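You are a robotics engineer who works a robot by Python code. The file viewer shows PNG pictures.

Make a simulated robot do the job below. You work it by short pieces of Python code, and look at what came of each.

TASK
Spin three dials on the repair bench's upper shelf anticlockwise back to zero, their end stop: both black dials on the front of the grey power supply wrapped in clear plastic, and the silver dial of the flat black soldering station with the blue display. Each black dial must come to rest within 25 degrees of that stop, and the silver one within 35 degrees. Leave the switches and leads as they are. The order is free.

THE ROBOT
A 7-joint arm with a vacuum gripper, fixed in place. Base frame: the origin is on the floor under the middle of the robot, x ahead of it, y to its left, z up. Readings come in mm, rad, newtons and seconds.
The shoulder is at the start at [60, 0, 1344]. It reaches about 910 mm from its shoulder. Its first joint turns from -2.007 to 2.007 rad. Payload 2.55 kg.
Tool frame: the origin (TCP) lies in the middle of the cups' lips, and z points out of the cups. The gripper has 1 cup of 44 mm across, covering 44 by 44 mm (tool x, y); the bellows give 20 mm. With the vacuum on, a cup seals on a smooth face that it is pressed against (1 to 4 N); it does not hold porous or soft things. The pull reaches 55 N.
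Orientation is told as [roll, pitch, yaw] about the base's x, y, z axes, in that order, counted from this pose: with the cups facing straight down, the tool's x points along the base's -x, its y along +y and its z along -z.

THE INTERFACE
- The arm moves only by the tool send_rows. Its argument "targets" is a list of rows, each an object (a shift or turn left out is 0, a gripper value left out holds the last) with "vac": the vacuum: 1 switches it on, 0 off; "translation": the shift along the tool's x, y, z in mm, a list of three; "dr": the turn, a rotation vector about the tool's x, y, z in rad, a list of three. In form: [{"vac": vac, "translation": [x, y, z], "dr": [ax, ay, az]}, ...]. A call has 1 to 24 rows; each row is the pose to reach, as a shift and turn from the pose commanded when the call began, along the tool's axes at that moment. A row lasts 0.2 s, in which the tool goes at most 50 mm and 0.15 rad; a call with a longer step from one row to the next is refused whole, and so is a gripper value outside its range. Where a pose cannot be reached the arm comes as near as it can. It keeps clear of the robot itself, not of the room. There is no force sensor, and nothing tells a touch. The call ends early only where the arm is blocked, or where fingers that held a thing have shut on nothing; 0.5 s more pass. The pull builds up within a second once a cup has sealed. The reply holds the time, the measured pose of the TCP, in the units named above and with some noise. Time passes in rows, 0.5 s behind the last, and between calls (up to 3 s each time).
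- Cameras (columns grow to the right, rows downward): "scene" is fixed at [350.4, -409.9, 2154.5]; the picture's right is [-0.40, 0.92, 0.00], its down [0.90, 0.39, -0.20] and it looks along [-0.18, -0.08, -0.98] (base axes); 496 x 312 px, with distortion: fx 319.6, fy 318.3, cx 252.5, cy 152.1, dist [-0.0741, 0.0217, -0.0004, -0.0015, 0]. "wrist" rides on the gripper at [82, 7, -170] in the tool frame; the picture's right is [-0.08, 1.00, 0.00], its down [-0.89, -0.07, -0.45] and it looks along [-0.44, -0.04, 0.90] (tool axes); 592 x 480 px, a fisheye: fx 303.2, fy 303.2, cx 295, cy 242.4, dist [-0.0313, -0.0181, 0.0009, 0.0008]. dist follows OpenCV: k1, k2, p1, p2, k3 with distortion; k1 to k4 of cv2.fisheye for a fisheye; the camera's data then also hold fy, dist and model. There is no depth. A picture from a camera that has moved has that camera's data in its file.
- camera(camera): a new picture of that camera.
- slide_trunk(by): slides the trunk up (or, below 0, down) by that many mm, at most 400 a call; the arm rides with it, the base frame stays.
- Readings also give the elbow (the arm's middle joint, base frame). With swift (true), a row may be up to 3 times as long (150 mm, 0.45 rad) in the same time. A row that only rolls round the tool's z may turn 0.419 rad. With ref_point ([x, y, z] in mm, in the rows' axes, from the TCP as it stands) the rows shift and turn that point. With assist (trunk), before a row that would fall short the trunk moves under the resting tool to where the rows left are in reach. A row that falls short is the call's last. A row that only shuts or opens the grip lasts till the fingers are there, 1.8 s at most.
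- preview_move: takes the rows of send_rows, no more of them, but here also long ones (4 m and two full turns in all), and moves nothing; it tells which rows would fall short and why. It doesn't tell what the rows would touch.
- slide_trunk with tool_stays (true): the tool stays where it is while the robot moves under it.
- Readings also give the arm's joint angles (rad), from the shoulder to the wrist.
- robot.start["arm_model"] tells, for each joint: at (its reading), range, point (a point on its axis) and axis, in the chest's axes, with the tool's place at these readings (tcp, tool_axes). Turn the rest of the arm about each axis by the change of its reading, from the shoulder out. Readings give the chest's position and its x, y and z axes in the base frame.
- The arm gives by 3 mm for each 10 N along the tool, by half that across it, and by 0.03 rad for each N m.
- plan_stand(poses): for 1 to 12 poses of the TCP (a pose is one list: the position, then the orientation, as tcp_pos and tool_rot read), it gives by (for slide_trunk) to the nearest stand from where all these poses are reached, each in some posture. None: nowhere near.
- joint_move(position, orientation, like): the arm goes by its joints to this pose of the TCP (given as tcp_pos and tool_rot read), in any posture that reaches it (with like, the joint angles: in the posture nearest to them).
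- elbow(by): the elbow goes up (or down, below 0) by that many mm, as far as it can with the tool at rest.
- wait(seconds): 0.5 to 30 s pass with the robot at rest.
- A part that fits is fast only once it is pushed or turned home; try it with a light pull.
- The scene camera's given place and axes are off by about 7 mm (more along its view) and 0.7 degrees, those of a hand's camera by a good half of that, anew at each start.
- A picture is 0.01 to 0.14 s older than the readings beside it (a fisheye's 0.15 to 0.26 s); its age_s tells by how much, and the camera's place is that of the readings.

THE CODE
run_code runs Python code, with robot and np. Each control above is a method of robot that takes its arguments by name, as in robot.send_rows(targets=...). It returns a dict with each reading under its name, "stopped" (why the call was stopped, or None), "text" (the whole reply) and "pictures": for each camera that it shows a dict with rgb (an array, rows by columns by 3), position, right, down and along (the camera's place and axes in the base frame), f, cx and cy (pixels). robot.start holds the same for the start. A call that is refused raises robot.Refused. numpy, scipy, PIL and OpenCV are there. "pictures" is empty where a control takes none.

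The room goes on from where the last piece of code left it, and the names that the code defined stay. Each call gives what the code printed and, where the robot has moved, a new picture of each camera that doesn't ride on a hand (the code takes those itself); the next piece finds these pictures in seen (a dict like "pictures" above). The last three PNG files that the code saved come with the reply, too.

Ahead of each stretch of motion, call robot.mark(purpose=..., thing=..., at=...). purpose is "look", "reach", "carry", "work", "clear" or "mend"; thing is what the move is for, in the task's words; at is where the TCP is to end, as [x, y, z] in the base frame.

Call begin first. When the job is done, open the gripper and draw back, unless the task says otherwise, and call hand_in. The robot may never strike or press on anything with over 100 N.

Request:
begin()

```text
The code runs in /workdir/runs/start0.
time_s: 0.0
tcp_pos: [405.6, -156.8, 1207.5]
tool_rot: [0.0, 0.0, 0.0]
joint angles: [0.431, 0.154, 0.138, 1.913, 0.0, 0.939, -0.429]
elbow: [152.8, -44.8, 1640.7]
trunk travel left (down, up): [-896.0, 94.0]
chest position: [0.7, 1.1, 1343.9]
chest axes: [[1.0, 0.0, -0.0004], [0.0, 1.0, -0.0005], [0.0004, 0.0005, 1.0]]
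at 0 s; pictures: scene
```

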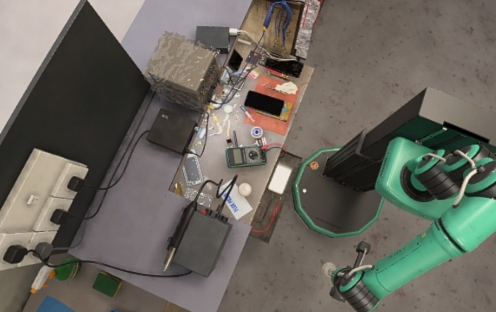

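```python
import json
from PIL import Image
import cv2
s=robot.start
for k,v in s.items():
    if k!='pictures': print(k,':',v)
for k,p in s['pictures'].items():
    print(k,{a:b for a,b in p.items() if a!='rgb'})
r=robot.camera(camera='wrist')
print(r['text'])
for k,p in r['pictures'].items():
    print(k,{a:b for a,b in p.items() if a!='rgb'})
    Image.fromarray(p['rgb']).resize((1184,960),Image.LANCZOS).save('w.png')
Image.fromarray(s['pictures']['scene']['rgb']).resize((496*3,312*3),Image.LANCZOS).save('s.png')
```

```text
stopped : None
text : time_s: 0.0
tcp_pos: [405.6, -156.8, 1207.5]
tool_rot: [0.0, 0.0, 0.0]
joint angles: [0.431, 0.154, 0.138, 1.913, 0.0, 0.939, -0.429]
elbow: [152.8, -44.8, 1640.7]
trunk travel left (down, up): [-896.0, 94.0]
chest position: [0.7, 1.1, 1343.9]
chest axes: [[1.0, 0.0, -0.0004], [0.0, 1.0, -0.0005], [0.0004, 0.0005, 1.0]]
time_s : 0.0
tcp_pos : [405.6, -156.8, 1207.5]
tool_rot : [0.0, 0.0, 0.0]
joint angles : [0.431, 0.154, 0.138, 1.913, 0.0, 0.939, -0.429]
elbow : [152.8, -44.8, 1640.7]
trunk travel left (down, up) : [-896.0, 94.0]
chest position : [0.7, 1.1, 1343.9]
chest axes : [[1.0, 0.0, -0.0004], [0.0, 1.0, -0.0005], [0.0004, 0.0005, 1.0]]
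arm_model : {'at': [0.4304, 0.15272, 0.13771, 1.91218, -0.00017, 0.93881, -0.43022], 'range': [[-1.95477, 1.95477], [-0.31416, 2.70526], [-0.45379, 1.65806], [0.03491, 2.56563], [-2.86234, 2.86234], [-2.00713, 0.95993], [-3.00197, 3.00197]], 'point': [[59.5, -0.7, -99.8], [59.4, -0.7, 0.2], [81.1, -10.8, 155.3], [153.0, -43.9, 295.4], [246.4, -86.8, 264.4], [404.1, -159.1, 137.4], [404.2, -159.1, 67.4]], 'axis': [[0.0004, 0.0005, -1.0], [0.4173, 0.9088, 0.0007], [0.4173, 0.9088, 0.0007], [0.4173, 0.9088, 0.0007], [0.7335, -0.3364, -0.5905], [0.4172, 0.9088, 0.0005], [0.0004, 0.0004, -1.0]], 'slides': [False, False, False, False, False, False, False], 'tcp': [404.2, -159.0, -135.6], 'tool_axes': [[-1.0, 0.0001, -0.0004], [0.0001, 1.0, 0.0004], [0.0004, 0.0004, -1.0]]}
scene {'position': array([ 350.4, -409.9, 2154.5]), 'right': array([-0.3984,  0.9172,  0.    ]), 'down': array([ 0.8993,  0.3907, -0.1964]), 'along': array([-0.1802, -0.0783, -0.9805]), 'f': 319.6, 'cx': 252.5, 'cy': 152.1, 'fy': 318.3, 'dist': array([-0.0741,  0.0217, -0.0004, -0.0015,  0.    ]), 'model': 'radial', 'age_s': 0.078}
wrist {'position': array([ 324.2, -150.3, 1377.6]), 'right': array([7.940e-02, 9.969e-01, 6.000e-04]), 'down': array([ 0.8926, -0.0713,  0.4452]), 'along': array([ 0.4439, -0.0348, -0.8954]), 'f': 303.2, 'cx': 295.0, 'cy': 242.4, 'fy': 303.2, 'dist': array([-0.0313, -0.0181,  0.0009,  0.0008]), 'model': 'fisheye', 'age_s': 0.196}
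taken
wrist {'position': array([ 324.2, -150.3, 1377.6]), 'right': array([7.940e-02, 9.969e-01, 6.000e-04]), 'down': array([ 0.8926, -0.0713,  0.4452]), 'along': array([ 0.4439, -0.0348, -0.8954]), 'f': 303.2, 'cx': 295.0, 'cy': 242.4, 'fy': 303.2, 'dist': array([-0.0313, -0.0181,  0.0009,  0.0008]), 'model': 'fisheye', 'age_s': 0.196}
at 0 s; pictures: w.png, s.png
```

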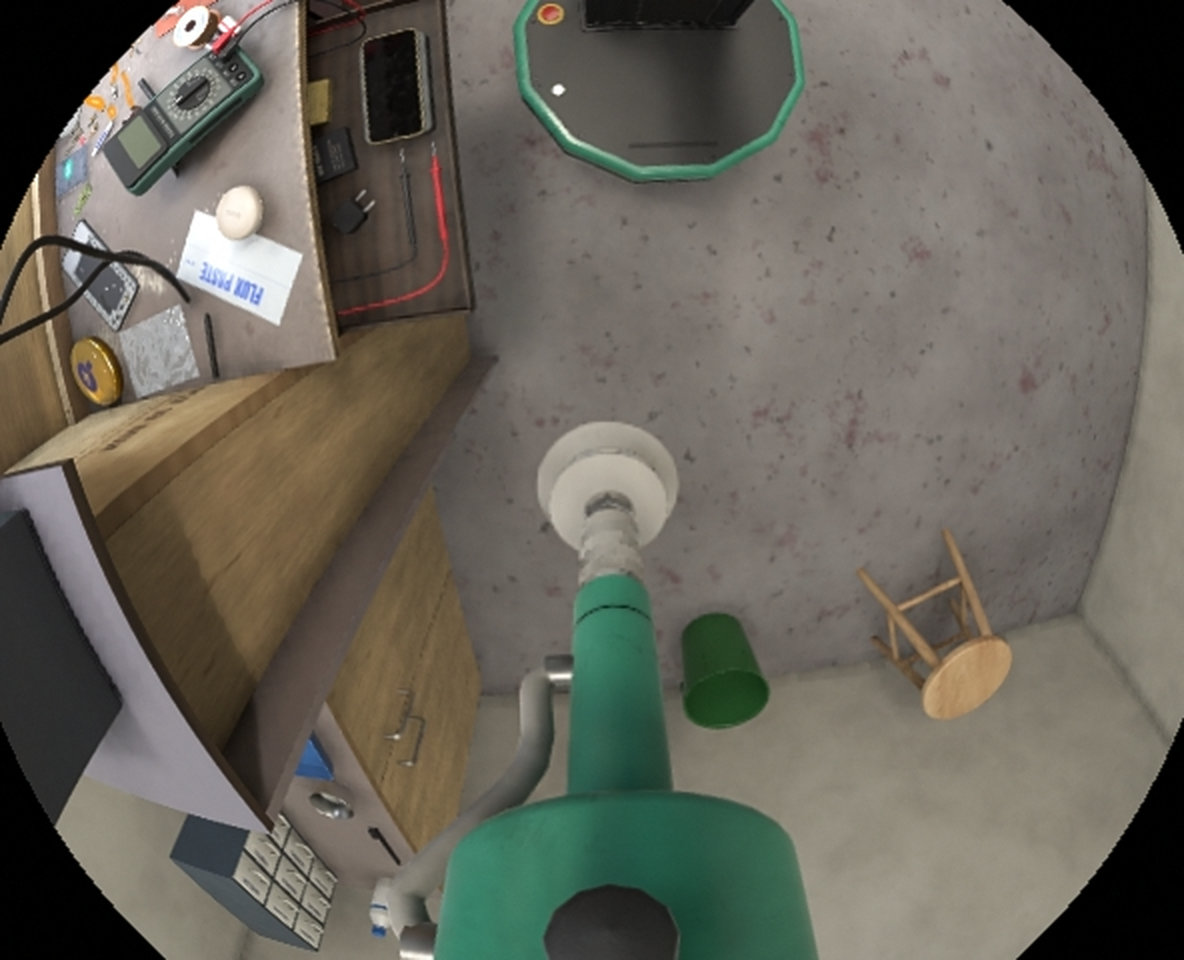

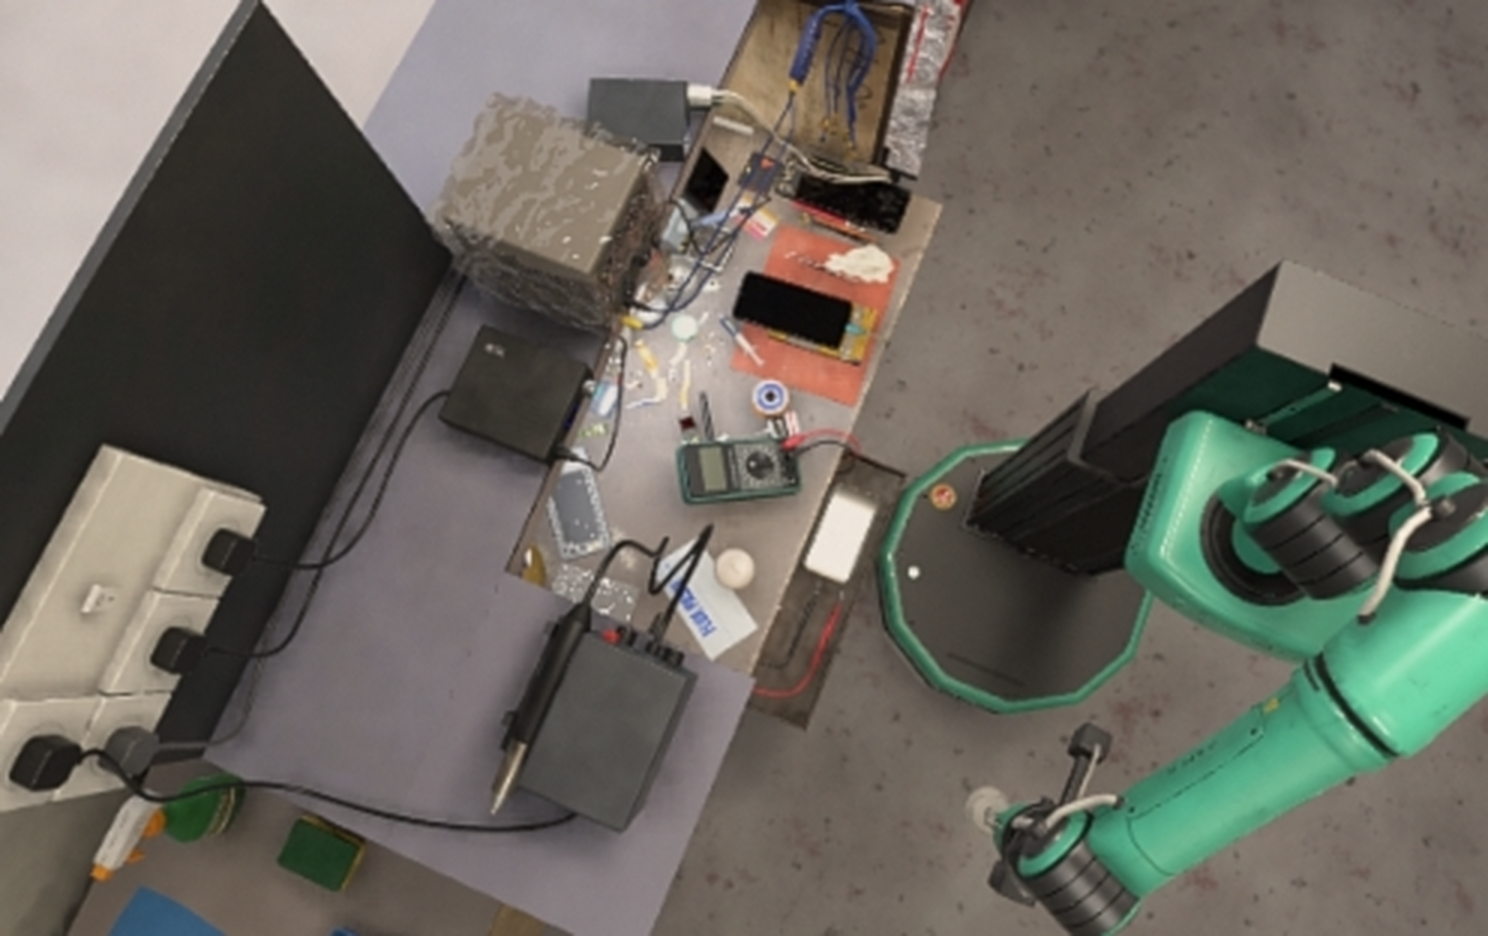

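```python
from scipy.spatial.transform import Rotation as Rot
def Kmat(p): return np.array([[p['f'],0,p['cx']],[0,p['fy'],p['cy']],[0,0,1.]])
def Rcam(p):
    M=np.array([p['right'],p['down'],p['along']]).T
    u,_,vt=np.linalg.svd(M); return u@vt
def ray(p,u,v):
    pt=np.array([[[u,v]]],float)
    if p['model']=='fisheye':
        x=(u-p['cx'])/p['f']; y=(v-p['cy'])/p['fy']; td=np.hypot(x,y); k=p['dist']; t=td
        for i in range(30):
            f=t*(1+k[0]*t**2+k[1]*t**4+k[2]*t**6+k[3]*t**8)-td
            t-=f/(1+3*k[0]*t**2+5*k[1]*t**4+7*k[2]*t**6+9*k[3]*t**8)
        d=np.array([np.sin(t)*x/max(td,1e-9),np.sin(t)*y/max(td,1e-9),np.cos(t)])
    else:
        q=cv2.undistortPoints(pt,Kmat(p),np.array(p['dist']))[0,0]; d=np.array([q[0],q[1],1.])
    d=Rcam(p)@d; return np.array(p['position'],float),d/np.linalg.norm(d)
def proj(p,X):
    X=np.atleast_2d(np.array(X,float)); c=(X-p['position'])@Rcam(p)
    if p['model']=='fisheye':
        r=np.hypot(c[:,0],c[:,1]); t=np.arctan2(r,c[:,2]); k=p['dist']
        td=t*(1+k[0]*t**2+k[1]*t**4+k[2]*t**6+k[3]*t**8)
        r=np.maximum(r,1e-9)
        return np.c_[p['cx']+p['f']*td*c[:,0]/r,p['cy']+p['fy']*td*c[:,1]/r]
    return cv2.projectPoints(c,np.zeros(3),np.zeros(3),Kmat(p),np.array(p['dist']))[0][:,0]
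def atz(p,u,v,z):
    o,d=ray(p,u,v); return o+d*(z-o[2])/d[2]
def tri(*obs):
    A=np.zeros((3,3));b=np.zeros(3);R=[]
    for p,u,v in obs:
        o,d=ray(p,u,v);M=np.eye(3)-np.outer(d,d);A+=M;b+=M@o;R.append((o,M))
    X=np.linalg.solve(A,b); return X,[round(float(np.linalg.norm(M@(X-o))),1) for o,M in R]
def snap(cam,n=6):
    ps=[robot.camera(camera=cam)['pictures'][cam] for i in range(n)]
    p=dict(ps[-1]); p['rgb']=np.clip(np.mean([q['rgb'].astype(float) for q in ps],0)+.5,0,255).astype(np.uint8)
    for k in ['position','right','down','along']: p[k]=np.mean([q[k] for q in ps],0)
    return p
def crop(p,x0,y0,x1,y1,sc,name,gamma=1.0,grid=10):
    im=p['rgb'][y0:y1,x0:x1].astype(float)/255
    im=(im**gamma*255).astype(np.uint8)
    im=cv2.resize(im,None,fx=sc,fy=sc,interpolation=cv2.INTER_CUBIC)
    if grid:
        for x in range((x0//grid+1)*grid,x1,grid):
            X=int((x-x0+.5)*sc); cv2.line(im,(X,0),(X,8),(255,255,0),1); cv2.putText(im,str(x),(X-12,20),0,0.38,(255,255,0),1)
        for y in range((y0//grid+1)*grid,y1,grid):
            Y=int((y-y0+.5)*sc); cv2.line(im,(0,Y),(8,Y),(255,255,0),1); cv2.putText(im,str(y),(10,Y+4),0,0.38,(255,255,0),1)
    Image.fromarray(im).save(name)
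np.set_printoptions(precision=3,suppress=True)
S0=snap('scene'); W0=snap('wrist')
crop(S0,135,15,255,165,8,'a.png',0.7)
# shelf corner, table corner, flux paper
print('shelf corner',tri((S0,753/3-.33,680/3-.33),(W0,72/2-.25,460/2-.25)))
print('ball',tri((S0,735/3-.33,568/3-.33),(W0,239/2-.25,212/2-.25)))
print('paper corner',tri((S0,712/3-.33,659/3-.33),(W0,279/2-.25,324/2-.25)))
print('spool',tri((S0,770/3-.33,396/3-.33),(W0,192/2-.25,26/2-.25)))
print(robot.camera(camera='scene').keys())
```

```text
shelf corner (array([ 382.086, -402.159, 1192.206]), [1.0, 1.0])
ball (array([ 265.703, -481.754,  854.447]), [0.9, 0.9])
paper corner (array([ 388.699, -461.218,  843.547]), [0.0, 0.0])
spool (array([  26.39 , -533.895,  858.875]), [0.9, 0.9])
dict_keys(['stopped', 'text', 'taken', 'pictures'])
at 0 s; pictures: a.png
```

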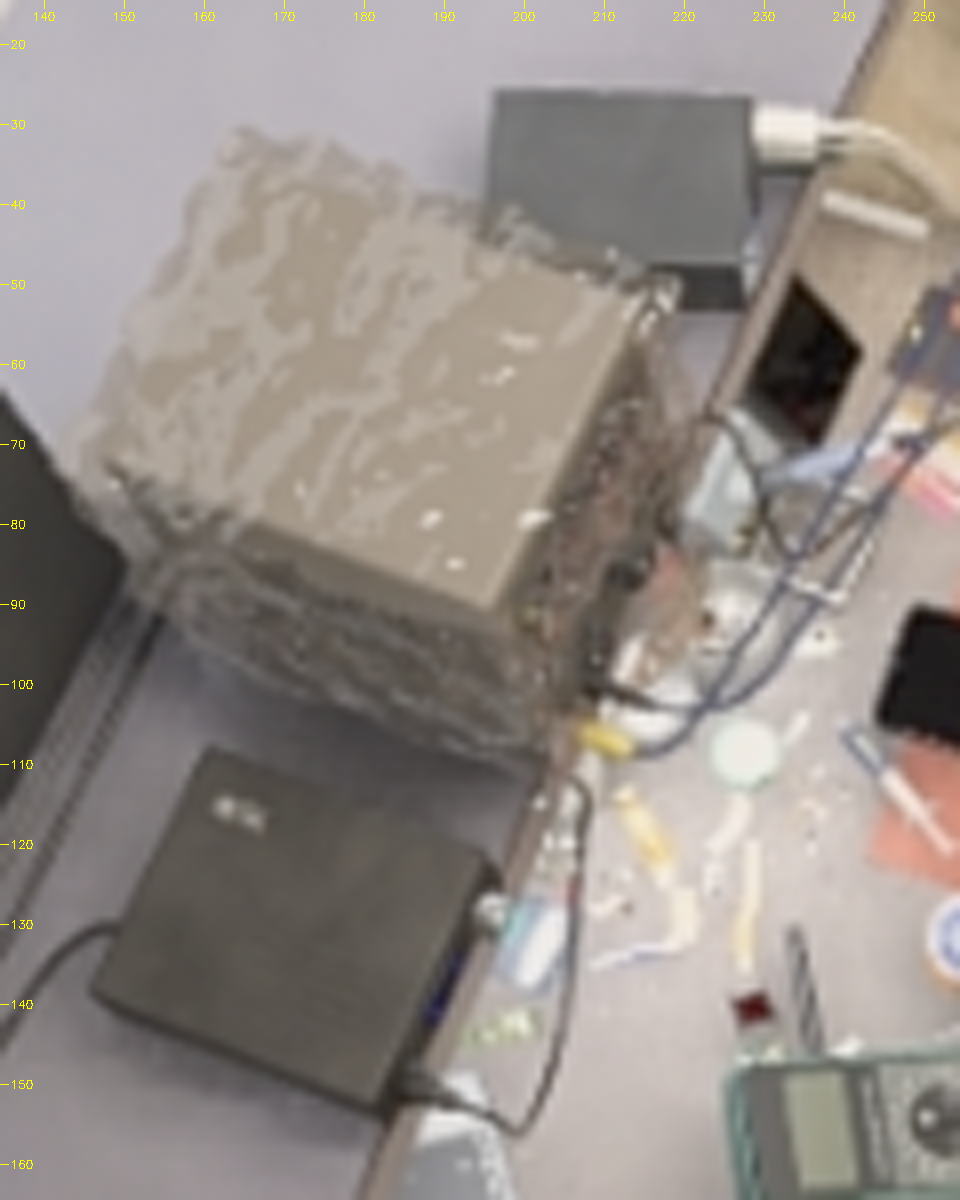

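```python
for n,(u,v,z) in dict(shelf_edge1=(182,160,1192),shelf_edge2=(224,65,1192),shelf_edge3=(244,20,1192),inner=(168,191,1192),
 sold_fb=(183,154,1192),sold_ft=(182,153,1240),sold_ft2=(195,121,1240),silver=(196,128.5,1218),plug=(186,150,1215),
 psu_b=(202,111,1192),psu_t=(196,91,1340),psu_t2=(214,53,1340),k1=(213,86,1240),k2=(209,95,1240),yel=(210,107,1205),blk=(210,100,1205),
 hot1=(231,224,1320),hot2=(196,210,1320),hot3=(207,276,1320),hotcab=(236,175,1230),hotcab2=(208,181,1350)).items():
    print(n,atz(S0,u,v,z))
def R_of(rpy):
    return Rot.from_euler('xyz',rpy).as_matrix()@np.diag([-1,1,-1.])
def rpy_of(R):
    return Rot.from_matrix(R@np.diag([-1,1,-1.])).as_euler('xyz')
AM=robot.start['arm_model']
def fk(q,chest=np.array([0.7,1.1,1343.9]),pts=False):
    T=np.eye(4);P=[]
    for i in range(7):
        a=np.array(AM['axis'][i]);a/=np.linalg.norm(a);p=np.array(AM['point'][i])
        P.append(T[:3,:3]@p+T[:3,3]+chest)
        R=Rot.from_rotvec(a*(q[i]-AM['at'][i])).as_matrix();M=np.eye(4);M[:3,:3]=R;M[:3,3]=p-R@p
        T=T@M
    pos=T[:3,:3]@np.array(AM['tcp'])+T[:3,3]+chest; R=T[:3,:3]@np.array(AM['tool_axes']).T
    return (pos,R,np.array(P)) if pts else (pos,R)
print(fk(robot.start['joint angles'],pts=True))
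```

```text
shelf_edge1 [ 282.375 -674.99  1192.   ]
shelf_edge2 [ -56.776 -688.215 1192.   ]
shelf_edge3 [-236.17 -695.86 1192.  ]
inner [ 385.127 -672.376 1192.   ]
sold_fb [ 264.208 -680.387 1192.   ]
sold_ft [ 266.986 -670.904 1240.   ]
sold_ft2 [ 163.549 -678.08  1240.   ]
silver [ 179.358 -671.417 1218.   ]
plug [ 251.563 -670.986 1215.   ]
psu_b [ 115.107 -686.094 1192.   ]
psu_t [ 106.024 -683.226 1340.   ]
psu_t2 [ -16.518 -686.427 1340.   ]
k1 [  40.673 -676.007 1240.   ]
k2 [  72.107 -674.754 1240.   ]
yel [  96.442 -665.002 1205.   ]
blk [  75.384 -674.871 1205.   ]
hot1 [ 391.675 -451.852 1320.   ]
hot2 [ 395.44  -549.188 1320.   ]
hot3 [ 533.104 -454.262 1320.   ]
hotcab [ 262.229 -500.539 1230.   ]
hotcab2 [ 315.899 -547.389 1350.   ]
(array([ 404.217, -157.795, 1207.486]), array([[-1.   ,  0.002, -0.002],
       [ 0.002,  1.   ,  0.002],
       [ 0.002,  0.002, -1.   ]]), array([[  60.2  ,    0.4  , 1244.1  ],
       [  60.1  ,    0.4  , 1344.1  ],
       [  81.974,   -9.796, 1499.169],
       [ 154.054,  -43.031, 1639.145],
       [ 247.361,  -85.956, 1607.899],
       [ 404.742, -158.223, 1480.485],
       [ 404.681, -158.139, 1410.485]]))
at 0 s; pictures: none, as the robot has not moved
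```

```python
from scipy.spatial.transform import Slerp
CMD=[np.array([405.6,-156.8,1207.5]),R_of([0,0,0])]
def rows_of(poses,vac=None):
    p0,R0=CMD; out=[]
    for p,R in poses:
        r={'translation':(R0.T@(p-p0)).tolist(),'dr':Rot.from_matrix(R0.T@R).as_rotvec().tolist()}
        if vac is not None: r['vac']=vac
        out.append(r)
    return out
def steps(poses):
    P=[tuple(CMD)]+list(poses)
    return (max(np.linalg.norm(P[i+1][0]-P[i][0]) for i in range(len(poses))),max(Rot.from_matrix(P[i][1].T@P[i+1][1]).magnitude() for i in range(len(poses))))
LOG=[]
def go(poses,vac=None,**k):
    r=robot.send_rows(targets=rows_of(poses,vac),**k)
    print(r['text']); LOG.append(r)
    CMD[0],CMD[1]=np.array(poses[-1][0]),np.array(poses[-1][1])
    return r
def Rface(roll,yaw=0,pitch=0):
    # tool z along -y; roll 0: camera below; roll>0 clockwise seen from the robot
    R=np.array([[0,0,-1.],[1,0,0],[0,-1,0]]).T
    return Rot.from_euler('z',yaw).as_matrix()@Rot.from_euler('x',pitch).as_matrix()@R@Rot.from_euler('z',roll).as_matrix()
print(np.linalg.det(Rface(0)),rpy_of(Rface(0)))
def ease(n):
    t=np.arange(1,n+1)/n; return 0.5*(t*t*(3-2*t))+0.5*t
def bez(P,s):
    P=[np.array(p,float) for p in P]
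    while len(P)>1: P=[a*(1-s)+b*s for a,b in zip(P[:-1],P[1:])]
    return P[0]
R1=Rface(0.5)
sl=Slerp([0,1],Rot.from_matrix([CMD[1],R1]))
path1=[(bez([CMD[0],[230,-300,1215],[90,-400,1250],[75,-540,1255]],s),sl(s).as_matrix()) for s in ease(20)]
print(steps(path1))
for p,R in path1: print(p,'wrist',p-273*R[:,2],'cam',p+R@[82,7,-170])
print(robot.preview_move(targets=rows_of(path1))['text'])
```

```text
solution.py:74: UserWarning: Gimbal lock detected. Setting third angle to zero since it is not possible to uniquely determine all angles.
1.0 [-1.571 -1.571  0.   ]
(np.float64(33.867607124512894), 0.14991455405772552)
[ 390.61  -168.993 1208.21 ] wrist [ 378.535 -161.459 1480.839] cam [ 301.574 -153.684 1374.075]
[ 372.346 -183.785 1209.263] wrist [ 345.884 -166.236 1480.41 ] cam [ 275.411 -157.957 1369.293]
[ 351.379 -200.727 1210.72 ] wrist [ 308.971 -170.566 1478.714] cam [ 246.396 -162.336 1362.962]
[ 328.308 -219.397 1212.624] wrist [ 269.256 -174.012 1475.269] cam [ 215.884 -166.664 1354.938]
[ 303.75  -239.413 1214.992] wrist [ 228.298 -176.324 1469.661] cam [ 185.258 -170.933 1345.159]
[ 278.33  -260.439 1217.809] wrist [ 187.704 -177.466 1461.594] cam [ 155.859 -175.299 1333.676]
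[ 252.671 -282.191 1221.027] wrist [ 149.046 -177.63  1450.935] cam [ 128.918 -180.059 1320.662]
[ 227.374 -304.43  1224.567] wrist [ 113.777 -177.212 1437.734] cam [ 105.483 -185.624 1306.424]
[ 203.006 -326.956 1228.327] wrist [  83.135 -176.762 1422.239] cam [  86.359 -192.452 1291.375]
[ 180.075 -349.6   1232.188] wrist [  58.064 -176.912 1404.875] cam [  72.059 -200.989 1276.01 ]
[ 159.019 -372.206 1236.018] wrist [  39.148 -178.294 1386.213] cam [  62.782 -211.599 1260.856]
[ 140.184 -394.622 1239.693] wrist [  26.586 -181.455 1366.91 ] cam [  58.42  -224.498 1246.428]
[ 123.813 -416.684 1243.094] wrist [  20.188 -186.775 1347.655] cam [  58.581 -239.711 1233.174]
[ 110.036 -438.199 1246.127] wrist [  19.41  -194.413 1329.1  ] cam [  62.644 -257.043 1221.441]
[  98.864 -458.941 1248.722] wrist [  23.412 -204.273 1311.811] cam [  69.816 -276.076 1211.446]
[  90.19  -478.64  1250.843] wrist [  31.138 -215.996 1296.227] cam [  79.199 -296.188 1203.268]
[  83.801 -496.978 1252.487] wrist [  41.394 -228.983 1282.649] cam [  89.855 -316.584 1196.86 ]
[  79.393 -513.59  1253.686] wrist [  52.931 -242.442 1271.236] cam [ 100.856 -336.345 1192.069]
[  76.593 -528.074 1254.498] wrist [  64.519 -255.445 1262.032] cam [ 111.323 -354.485 1188.667]
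[  75. -540. 1255.] wrist [  75. -267. 1255.] cam [ 120.456 -370.    1186.394]
would fall short: row 8, 9, 10, 11, 12, 13, 14, 15, 16, 17, 18, 19, 20 (row 8: joint 2, 4 at its end (1 is at the shoulder); short by 34.0 mm and 0.14 rad; another posture of the arm reaches the last pose; with assist the robot looks for a place from which the rows are in reach)
at 0 s; pictures: scene
```

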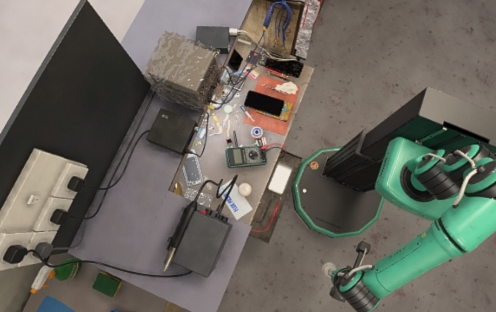

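```python
import warnings; warnings.filterwarnings('ignore')
from scipy.optimize import least_squares
RNG=np.array(AM['range'])
def ik(p,R,q0,chest=np.array([0.7,1.1,1343.9])):
    def f(q):
        a,B=fk(q,chest); return np.r_[(a-p)/10,Rot.from_matrix(B.T@R).as_rotvec()*30,0.05*(q-q0)]
    r=least_squares(f,np.clip(q0,RNG[:,0]+1e-4,RNG[:,1]-1e-4),bounds=(RNG[:,0],RNG[:,1])); return r.x,np.linalg.norm(r.fun[:6])
def polar(th,rw,zw,pit,q7):
    w=np.array([60+rw*np.cos(th),-rw*np.sin(th),zw])
    R=Rot.from_euler('z',-th).as_matrix()@Rot.from_euler('y',-pit).as_matrix()@np.diag([-1,1,-1.])@Rot.from_euler('z',q7).as_matrix()
    return w+273*R[:,2],R
th0=np.arctan2(156.8,345.6); rw0=np.hypot(156.8,345.6)
print(polar(th0,rw0,1480.5,0,-th0))
path1=[]
for s in ease(22):
    a=1-(1-s)**1.35; b=s**1.5
    path1.append(polar(th0+(1.54-th0)*a,rw0+(295-rw0)*s,1480.5+(1255-1480.5)*(0.6*b+0.4*s**2.5),np.pi/2*b,-th0+(0.3+th0)*s))
print(steps(path1))
q=np.array(robot.start['joint angles'])
for p,R in path1:
    q,e=ik(p,R,q); print(p,'cam',p+R@[82,7,-170],q,round(e,3))
print(robot.preview_move(targets=rows_of(path1))['text'])
```

```text
(array([ 405.6, -156.8, 1207.5]), array([[-1., -0.,  0.],
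       [ 0.,  1.,  0.],
       [ 0.,  0., -1.]]))
(np.float64(36.48040771437504), 0.14097203675546877)
[ 398.943 -169.814 1206.938] cam [ 316.493 -157.644 1376.428] [ 0.465  0.148  0.14   1.92  -0.001  0.927 -0.407] 0.0
[ 391.933 -186.079 1205.646] cam [ 308.308 -167.02  1373.922] [ 0.512  0.141  0.144  1.93  -0.001  0.905 -0.385] 0.0
[ 384.361 -205.288 1203.664] cam [ 299.147 -177.604 1369.932] [ 0.565  0.133  0.15   1.942 -0.001  0.872 -0.358] 0.0
[ 376.073 -227.22  1201.048] cam [ 289.162 -189.143 1364.356] [ 0.624  0.125  0.157  1.955 -0.001  0.827 -0.329] 0.0
[ 366.854 -251.655 1197.933] cam [ 278.51  -201.449 1357.143] [ 0.688  0.117  0.167  1.969 -0.001  0.77  -0.296] 0.0
[ 356.43  -278.335 1194.538] cam [ 267.334 -214.391 1348.311] [ 0.755  0.109  0.179  1.985 -0.001  0.699 -0.261] 0.0
[ 344.497 -306.923 1191.151] cam [ 255.754 -227.889 1337.954] [ 0.824  0.102  0.193  2.001 -0.001  0.615 -0.224] 0.0
[ 330.763 -336.973 1188.117] cam [ 243.856 -241.893 1326.248] [ 0.895  0.096  0.21   2.017 -0.001  0.517 -0.185] 0.0
[ 314.99  -367.906 1185.808] cam [ 231.694 -256.351 1313.441] [ 0.965  0.092  0.23   2.033 -0.001  0.407 -0.145] 0.0
[ 297.055 -399.016 1184.583] cam [ 219.294 -271.186 1299.846] [ 1.035  0.09   0.253  2.048 -0.001  0.286 -0.104] 0.0
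[ 276.997 -429.486 1184.748] cam [ 206.679 -286.262 1285.818] [ 1.104  0.091  0.28   2.062 -0.001  0.153 -0.063] 0.0
[ 255.054 -458.449 1186.52 ] cam [ 193.89  -301.377 1271.728] [ 1.169  0.096  0.308  2.073  0.002  0.012 -0.025] 0.0
[ 231.678 -485.05  1189.992] cam [ 181.013 -316.262 1257.938] [ 1.231  0.104  0.34   2.081 -0.001 -0.137  0.019] 0.0
[ 207.514 -508.535 1195.114] cam [ 168.203 -330.597 1244.771] [ 1.289  0.116  0.375  2.085 -0.001 -0.291  0.059] 0.0
[ 183.355 -528.327 1201.69 ] cam [ 155.693 -344.047 1232.488] [ 1.342  0.131  0.411  2.084 -0.001 -0.448  0.098] 0.0
[ 160.065 -544.09  1209.394] cam [ 143.781 -356.296 1221.273] [ 1.39   0.15   0.449  2.079 -0.001 -0.604  0.135] 0.0
[ 138.499 -555.763 1217.808] cam [ 132.811 -367.09  1211.236] [ 1.431  0.172  0.488  2.07  -0.001 -0.757  0.17 ] 0.0
[ 119.412 -563.563 1226.46 ] cam [ 123.134 -376.264 1202.412] [ 1.467  0.197  0.526  2.056 -0.001 -0.903  0.202] 0.0
[ 103.402 -567.954 1234.883] cam [ 115.074 -383.755 1194.79 ] [ 1.495  0.223  0.562  2.039 -0.001 -1.04   0.232] 0.0
[  90.874 -569.593 1242.658] cam [ 108.892 -389.602 1188.329] [ 1.517  0.249  0.596  2.021 -0.001 -1.163  0.258] 0.0
[  82.075 -569.252 1249.445] cam [ 104.788 -393.923 1182.985] [ 1.533  0.274  0.626  2.001 -0.001 -1.271  0.281] 0.0
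[  77.49  -567.731 1255.   ] cam [ 103.16  -396.859 1178.731] [ 1.541  0.297  0.65   1.983 -0.001 -1.36   0.3  ] 0.0
every row is in reach
at 0 s; pictures: scene
```

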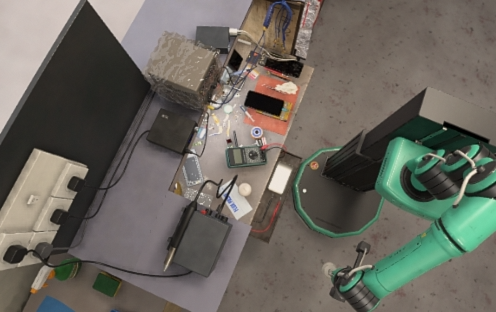

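```python
c1=tri((S0,710/3-.33,528/3-.33),(W0,188/2,300/2)); print(c1)
c2=tri((S0,665/3-.33,540/3-.33),(W0,60/2,240/2)); print(c2)
c3=tri((S0,655/3-.33,590/3-.33),(W0,120/2,256/2)); print(c3)
def mk(ea,eb,rwe,n=24,q7=0.3):
    P=[]
    for s in ease(n):
        a=1-(1-s)**ea; b=s**eb
        P.append(polar(th0+(1.54-th0)*a,rw0+(rwe-rw0)*(1-(1-s)**2),1480.5+(1260-1480.5)*(0.6*b+0.4*s**2.5),np.pi/2*b,-th0+(q7+th0)*s))
    return P
path1=mk(1.8,1.9,290)
print(steps(path1))
q=np.array(robot.start['joint angles'])
for p,R in path1:
    q,e=ik(p,R,q); print(p,q,round(e,3),round(np.linalg.norm((p-c1[0])[:2])),round(np.linalg.norm(p[:2]-[382,-402])))
print(robot.preview_move(targets=rows_of(path1))['text'])
```

```text
(array([ 286.928, -518.073,  930.1  ]), [52.0, 52.0])
(array([ 263.783, -557.112, 1040.385]), [16.1, 16.1])
(array([ 306.917, -550.74 ,  971.193]), [29.8, 29.8])
(np.float64(30.170106121674714), 0.12736191289905707)
[ 394.575 -170.941 1207.388] [ 0.473  0.142  0.14   1.927 -0.001  0.931 -0.409] 0.0 363 231
[ 381.56  -187.147 1206.979] [ 0.528  0.127  0.143  1.944 -0.001  0.921 -0.389] 0.0 344 215
[ 366.875 -204.873 1206.152] [ 0.589  0.111  0.147  1.964 -0.001  0.905 -0.365] 0.0 323 198
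[ 350.863 -223.693 1204.796] [ 0.656  0.094  0.153  1.985 -0.001  0.882 -0.339] 0.0 301 181
[ 333.86  -243.32  1202.835] [ 0.727  0.077  0.159  2.007 -0.001  0.85  -0.31 ] 0.0 279 166
[ 316.17  -263.598 1200.246] [ 0.8    0.061  0.167  2.03  -0.001  0.808 -0.279] 0.0 256 153
[ 298.044 -284.479 1197.08 ] [ 0.875  0.045  0.177  2.052 -0.001  0.755 -0.246] 0.0 234 144
[ 279.67  -305.982 1193.472] [ 0.949  0.031  0.189  2.075 -0.001  0.69  -0.211] 0.0 212 140
[ 261.169 -328.142 1189.647] [ 1.022  0.019  0.204  2.097 -0.001  0.613 -0.175] 0.0 192 142
[ 242.622 -350.958 1185.915] [ 1.092  0.01   0.221  2.117 -0.001  0.522 -0.138] 0.0 173 148
[ 224.088 -374.346 1182.655] [ 1.158  0.005  0.241  2.135 -0.001  0.419 -0.101] 0.0 157 160
[ 205.65  -398.109 1180.285] [ 1.221  0.003  0.265  2.15  -0.001  0.303 -0.063] 0.0 145 176
[ 187.441 -421.921 1179.218] [ 1.278  0.005  0.291  2.161 -0.001  0.175 -0.025] 0.0 138 196
[ 169.668 -445.337 1179.818] [ 1.33   0.012  0.321  2.169 -0.001  0.037  0.012] 0.0 138 217
[ 152.62  -467.823 1182.345] [ 1.376  0.024  0.354  2.171 -0.001 -0.11   0.049] 0.0 143 239
[ 136.647 -488.8   1186.917] [ 1.416  0.041  0.39   2.168 -0.001 -0.264  0.085] 0.0 153 260
[ 122.128 -507.703 1193.473] [ 1.45   0.062  0.428  2.16  -0.001 -0.421  0.119] 0.0 165 281
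[ 109.417 -524.048 1201.771] [ 1.478  0.086  0.467  2.146 -0.001 -0.578  0.152] 0.0 178 299
[  98.792 -537.485 1211.404] [ 1.499  0.114  0.506  2.127 -0.001 -0.733  0.184] 0.0 189 314
[  90.409 -547.852 1221.84 ] [ 1.516  0.144  0.545  2.103 -0.001 -0.882  0.212] 0.0 199 326
[  84.274 -555.201 1232.481] [ 1.528  0.175  0.581  2.077 -0.001 -1.021  0.239] 0.0 206 335
[  80.243 -559.8   1242.732] [ 1.535  0.205  0.615  2.049 -0.001 -1.148  0.262] 0.0 211 341
[  78.042 -562.11  1252.052] [ 1.54   0.234  0.644  2.021 -0.001 -1.26   0.283] 0.0 213 344
[  77.336 -562.733 1260.   ] [ 1.541  0.259  0.669  1.996 -0.001 -1.354  0.3  ] 0.0 214 344
every row is in reach
at 0 s; pictures: scene
```

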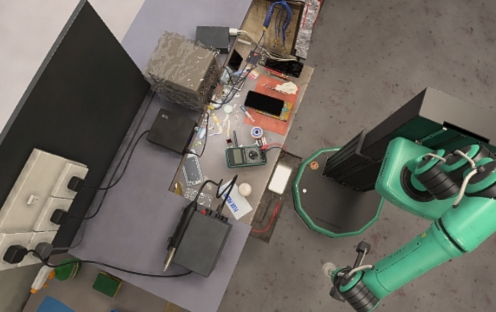

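```python
robot.mark(purpose='reach',thing='black dials of the power supply',at=path1[-1][0].tolist())
r=go(path1,vac=0)
W1=snap('wrist')
print({a:b for a,b in W1.items() if a!='rgb'})
crop(W1,0,0,592,480,2,'w.png',0.8,50)
```

```text
time_s: 5.8
tcp_pos: [75.7, -564.1, 1260.4]
tool_rot: [1.557, -1.267, -3.098]
joint angles: [1.543, 0.234, 0.703, 1.972, -0.002, -1.333, 0.302]
elbow: [64.3, -183.0, 1560.3]
joints allow a turn about the tool's z of: [2.618, -3.142]
trunk travel left (down, up): [-896.0, 94.0]
chest position: [-1.3, -1.4, 1343.8]
chest axes: [[1.0, 0.0, 0.0007], [0.0, 1.0, 0.0003], [-0.0007, -0.0003, 1.0]]
{'position': array([ 101.5, -393.7, 1183.4]), 'right': array([0.928, 0.027, 0.371]), 'down': array([-0.345,  0.432,  0.833]), 'along': array([-0.138, -0.902,  0.41 ]), 'f': 303.2, 'cx': 295.0, 'cy': 242.4, 'fy': 303.2, 'dist': array([-0.031, -0.018,  0.001,  0.001]), 'model': 'fisheye', 'age_s': 0.205}
at 6 s; pictures: scene, w.png
```

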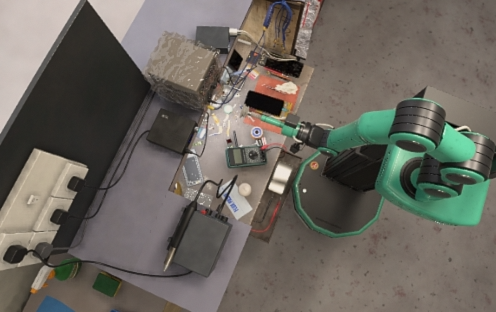

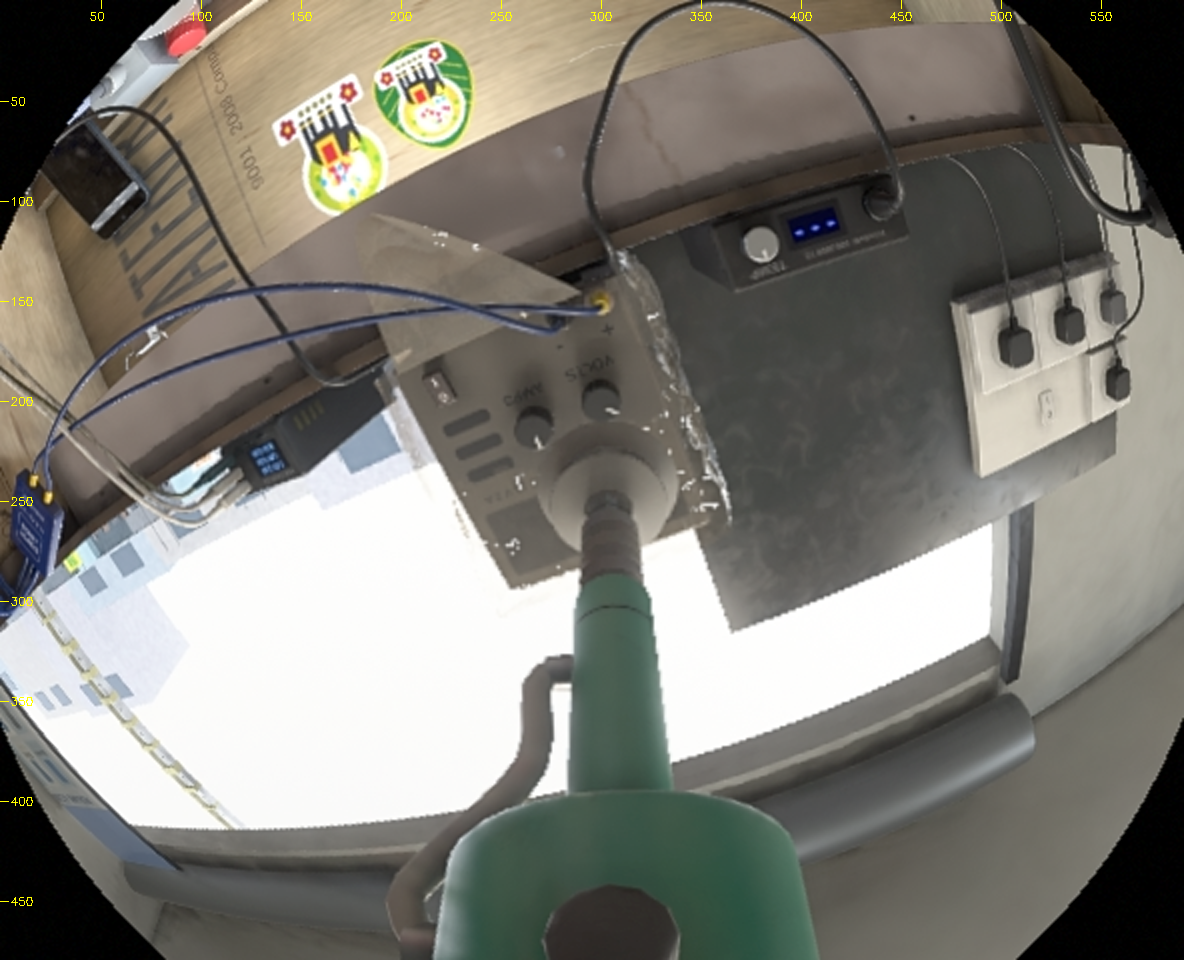

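```python
def ortho(p,y,x0,x1,z0,z1,sc,name=None,gamma=0.8,grid=10,stretch=False):
    xs=x1-(np.arange(int((x1-x0)*sc))+.5)/sc; zs=z1-(np.arange(int((z1-z0)*sc))+.5)/sc
    X,Z=np.meshgrid(xs,zs); uv=proj(p,np.c_[X.ravel(),np.full(X.size,y),Z.ravel()]).reshape(*X.shape,2).astype(np.float32)
    im=cv2.remap(p['rgb'],uv[...,0],uv[...,1],cv2.INTER_CUBIC).astype(float)
    if stretch:
        lo,hi=np.percentile(im,[0.5,99.7]); im=np.clip((im-lo)/(hi-lo),0,1)*255
    im=np.ascontiguousarray(((im/255)**gamma*255).astype(np.uint8))
    if grid:
        for x in range(int(x0//grid+1)*grid,int(x1),grid):
            U=int((x1-x)*sc); cv2.line(im,(U,0),(U,8),(255,255,0),1); cv2.putText(im,str(x),(U-12,20),0,0.38,(255,255,0),1)
            for z in range(int(z0//grid+1)*grid,int(z1),grid): cv2.circle(im,(U,int((z1-z)*sc)),1,(0,255,255),-1)
        for z in range(int(z0//grid+1)*grid,int(z1),grid):
            V=int((z1-z)*sc); cv2.line(im,(0,V),(8,V),(255,255,0),1); cv2.putText(im,str(z),(10,V+4),0,0.38,(255,255,0),1)
    if name: Image.fromarray(im).save(name)
    return im
W1=snap('wrist',16); S1=snap('scene',10)
print('amps',tri((S0,214.5,86,),(W1,267,215)))
print('volts',tri((S0,210.5,95),(W1,301,201)))
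print('silver',tri((S0,197.5,129),(W1,380.5,122)))
print('yellow',tri((S0,213,107.5),(W1,300,153)))
print('psu top right',tri((S0,214,52),(W1,255,294)))
print('sold top',tri((S0,195,121),(W1,368,144)),tri((S0,182,153),(W1,455,118)))
print('tcp in scene',proj(S1,r['tcp_pos']))
ortho(W1,-668,-40,130,1170,1350,6,'a.png')
ortho(W1,-668,130,290,1170,1270,7,'b.png')
crop(S1,190,70,280,140,12,'c.png',0.7)
```

```text
amps (array([  47.512, -663.341, 1268.729]), [1.1, 1.1])
volts (array([  80.245, -662.527, 1268.519]), [1.2, 1.2])
silver (array([ 178.496, -665.429, 1223.671]), [1.5, 1.5])
yellow (array([  98.245, -650.87 , 1223.623]), [1.0, 1.0])
psu top right (array([ -10.599, -681.58 , 1358.468]), [0.4, 0.4])
sold top (array([ 162.603, -677.741, 1242.207]), [1.4, 1.4]) (array([ 264.195, -672.038, 1242.033]), [3.4, 3.4])
tcp in scene [[241.612 107.494]]
at 6 s; pictures: a.png, b.png, c.png
```

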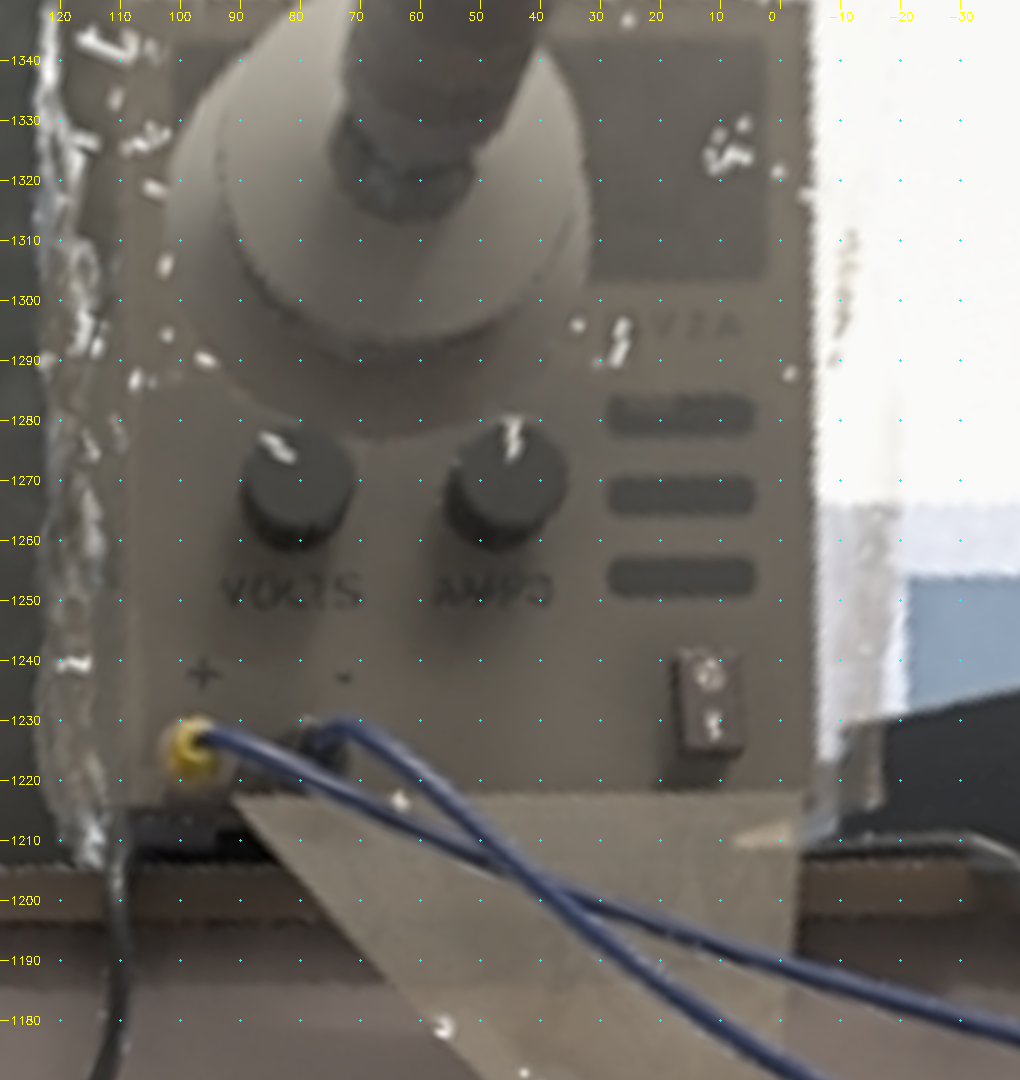

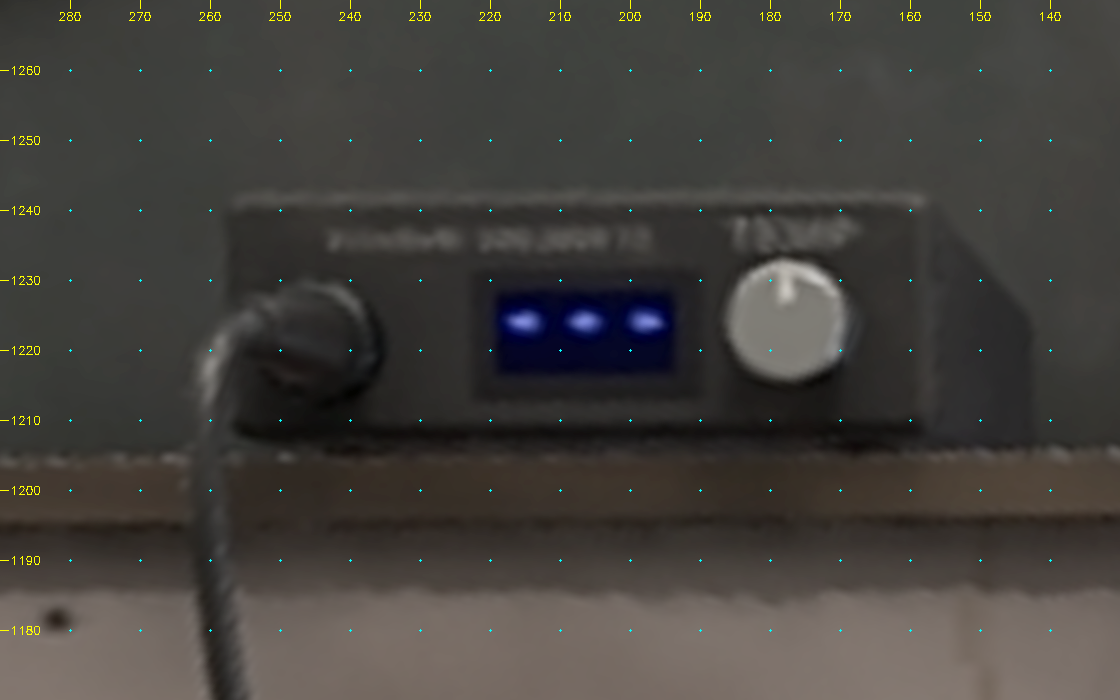

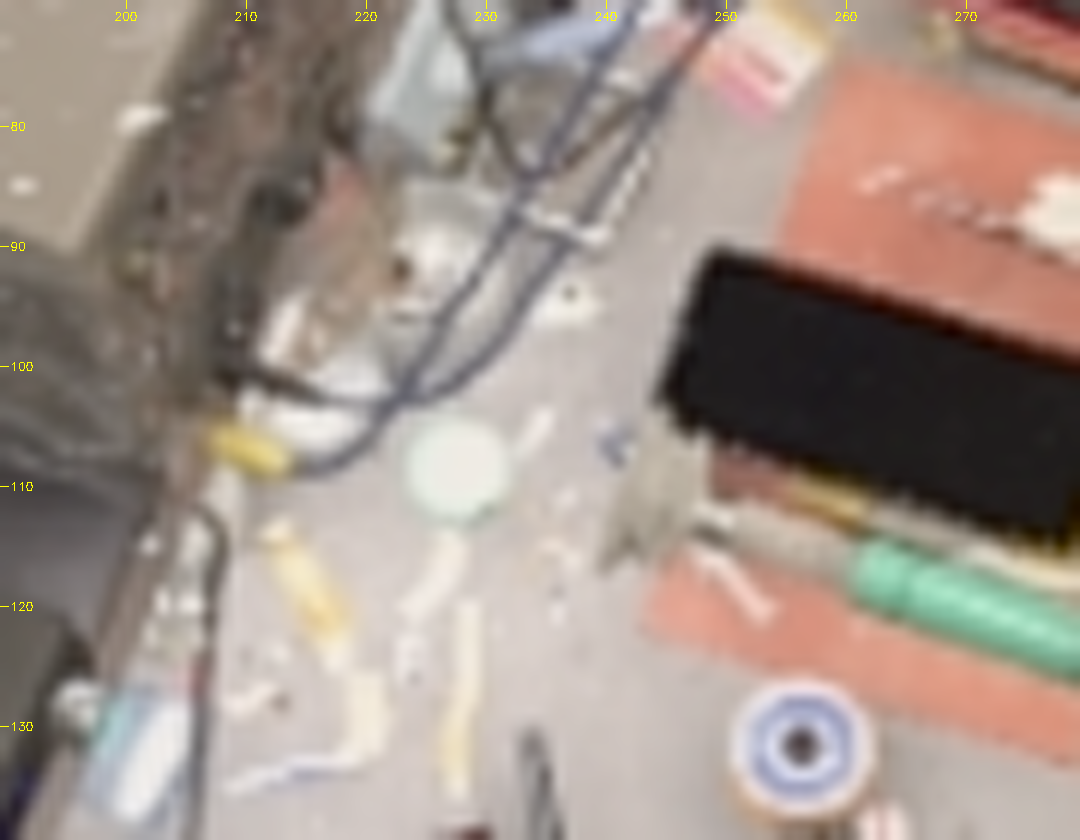

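```python
def meas(r): return np.array(r['tcp_pos']),R_of(r['tool_rot'])
p,R=meas(r); print(p,CMD[0]); print(R); print(CMD[1])
print('cam in tool',R.T@(W1['position']-p)); print(R.T@Rcam(W1))
p0,R0=meas(robot.start); print('cam in tool',R0.T@(W0['position']-p0)); print(R0.T@Rcam(W0))
def overlay(W,p,R,name):
    sc=9;x0,y0,x1,y1=250,195,360,305
    im=cv2.resize(W['rgb'][y0:y1,x0:x1],None,fx=sc,fy=sc,interpolation=cv2.INTER_CUBIC)
    a=np.linspace(0,2*np.pi,60)
    P=np.r_[np.c_[22*np.cos(a),22*np.sin(a),0*a],np.c_[np.zeros(12),np.zeros(12),-np.arange(12)*10.]]
    for u,v in proj(W,p+P@R.T): cv2.circle(im,(int((u-x0+.5)*sc),int((v-y0+.5)*sc)),2,(255,0,0),-1)
    Image.fromarray(im).save(name)
overlay(W0,p0,R0,'a.png')
ps=[robot.camera(camera='wrist')['pictures']['wrist'] for i in range(4)]
for q in ps: print(q['position'],q['right'],np.abs(q['rgb'].astype(int)-ps[0]['rgb']).mean())
```

```text
[  75.7 -564.1 1260.4] [  77.336 -562.733 1260.   ]
[[ 0.299  0.954  0.03 ]
 [ 0.013  0.028 -1.   ]
 [-0.954  0.299 -0.004]]
[[ 0.295  0.955  0.031]
 [ 0.009  0.029 -1.   ]
 [-0.955  0.296 -0.   ]]
cam in tool [  83.406    6.313 -169.217]
[[-0.076 -0.893 -0.444]
 [ 0.997 -0.068 -0.034]
 [-0.    -0.446  0.895]]
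cam in tool [  81.4    6.5 -170.1]
[[-0.079 -0.893 -0.444]
 [ 0.997 -0.071 -0.035]
 [-0.001 -0.445  0.895]]
[ 101.5 -393.7 1183.4] [0.928 0.027 0.371] 0.0
[ 101.5 -393.7 1183.4] [0.928 0.027 0.371] 11.94316699512012
[ 101.5 -393.7 1183.4] [0.928 0.027 0.371] 9.33818506006006
[ 101.5 -393.7 1183.4] [0.928 0.027 0.371] 11.883763841966967
at 6 s; pictures: a.png
```

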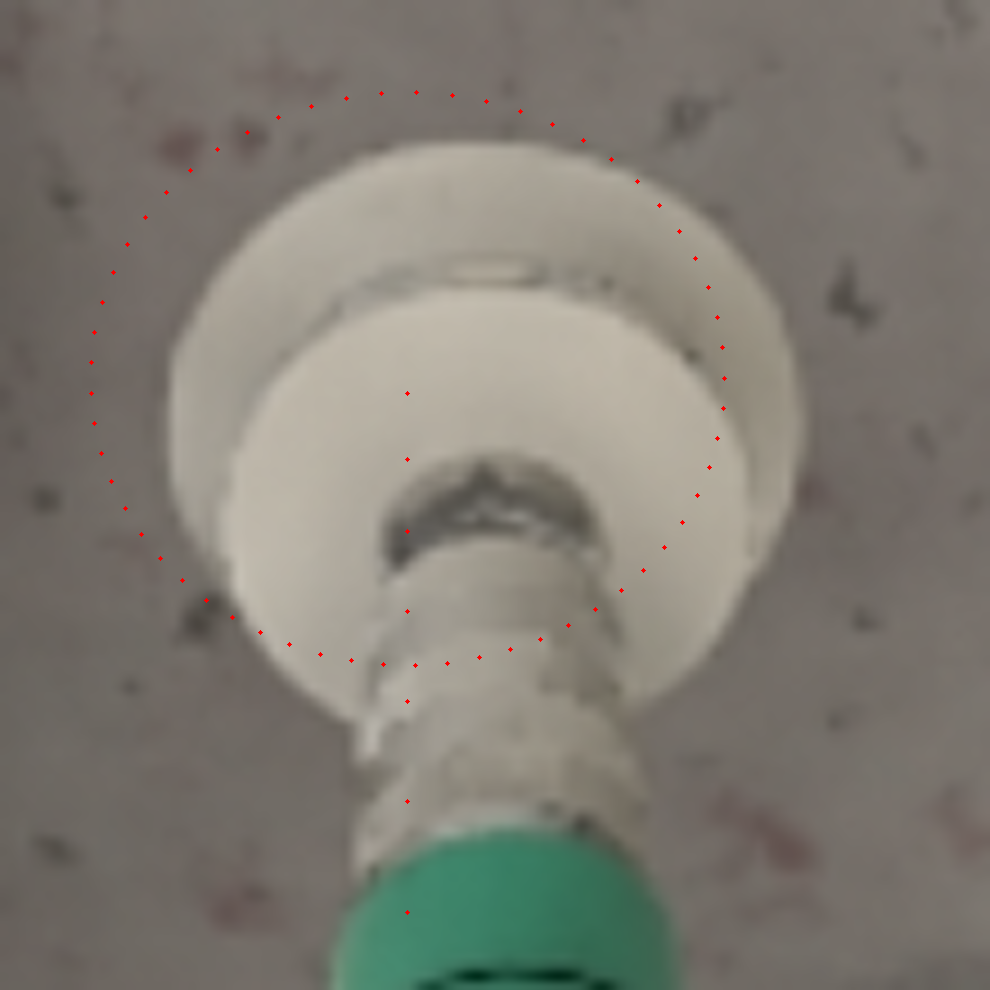

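```python
def line(p1,roll0,roll1,n,yaw=0.031,yaw0=None,via=None,pitch=0):
    p0=CMD[0].copy(); yaw0=yaw if yaw0 is None else yaw0
    return [(bez([p0]+(via or [])+[p1],s),Rface(roll0+(roll1-roll0)*s,yaw0+(yaw-yaw0)*s,pitch)) for s in ease(n)]
r1=r
robot.mark(purpose='reach',thing='black VOLTS dial of the power supply',at=[76,-630,1265])
P=line([76,-585,1264],0.3,1.6,5); print(steps(P))
r2=go(P); W2=snap('wrist',16)
crop(W2,0,0,592,480,2,'w.png',0.8,50)
print(robot.preview_move(targets=rows_of(line([76,-630,1265],1.6,2.85,5)))['text'])
```

```text
(np.float64(5.620367238841733), 0.32239999999999985)
Traceback (most recent call last):
  File "code10", line 8, in <module>
    r2=go(P); W2=snap('wrist',16)
  File "code4", line 16, in go
    r=robot.send_rows(targets=rows_of(poses,vac),**k)
Refused: row 1 steps farther than a row can; nothing moved
at 6 s; pictures: scene
```

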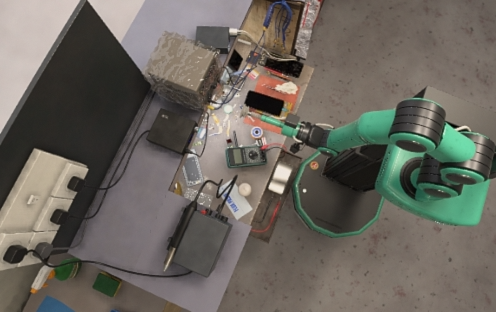

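```python
P=line([76,-585,1264],0.3,1.6,11); print(steps(P))
r2=go(P); W2=snap('wrist',16)
crop(W2,0,0,592,480,2,'w.png',0.8,50)
print(robot.preview_move(targets=rows_of(line([76,-630,1265],1.6,2.85,11)))['text'])
ortho(W2,-668,-40,130,1170,1350,6,'a.png')
ortho(W2,-668,130,290,1170,1270,7,'b.png');
```

```text
(np.float64(2.571058181651849), 0.14748309541697943)
time_s: 8.6
tcp_pos: [76.1, -587.3, 1265.1]
tool_rot: [1.567, 0.029, -3.113]
joint angles: [1.545, 0.26, 0.686, 1.906, -0.002, -1.279, 1.6]
elbow: [64.9, -188.9, 1559.9]
joints allow a turn about the tool's z of: [1.396, -4.538]
trunk travel left (down, up): [-896.0, 94.0]
chest position: [-1.2, -1.5, 1343.8]
chest axes: [[1.0, 0.0, 0.0006], [0.0, 1.0, 0.0004], [-0.0006, -0.0004, 1.0]]
every row is in reach
at 9 s; pictures: scene, w.png, a.png, b.png
```

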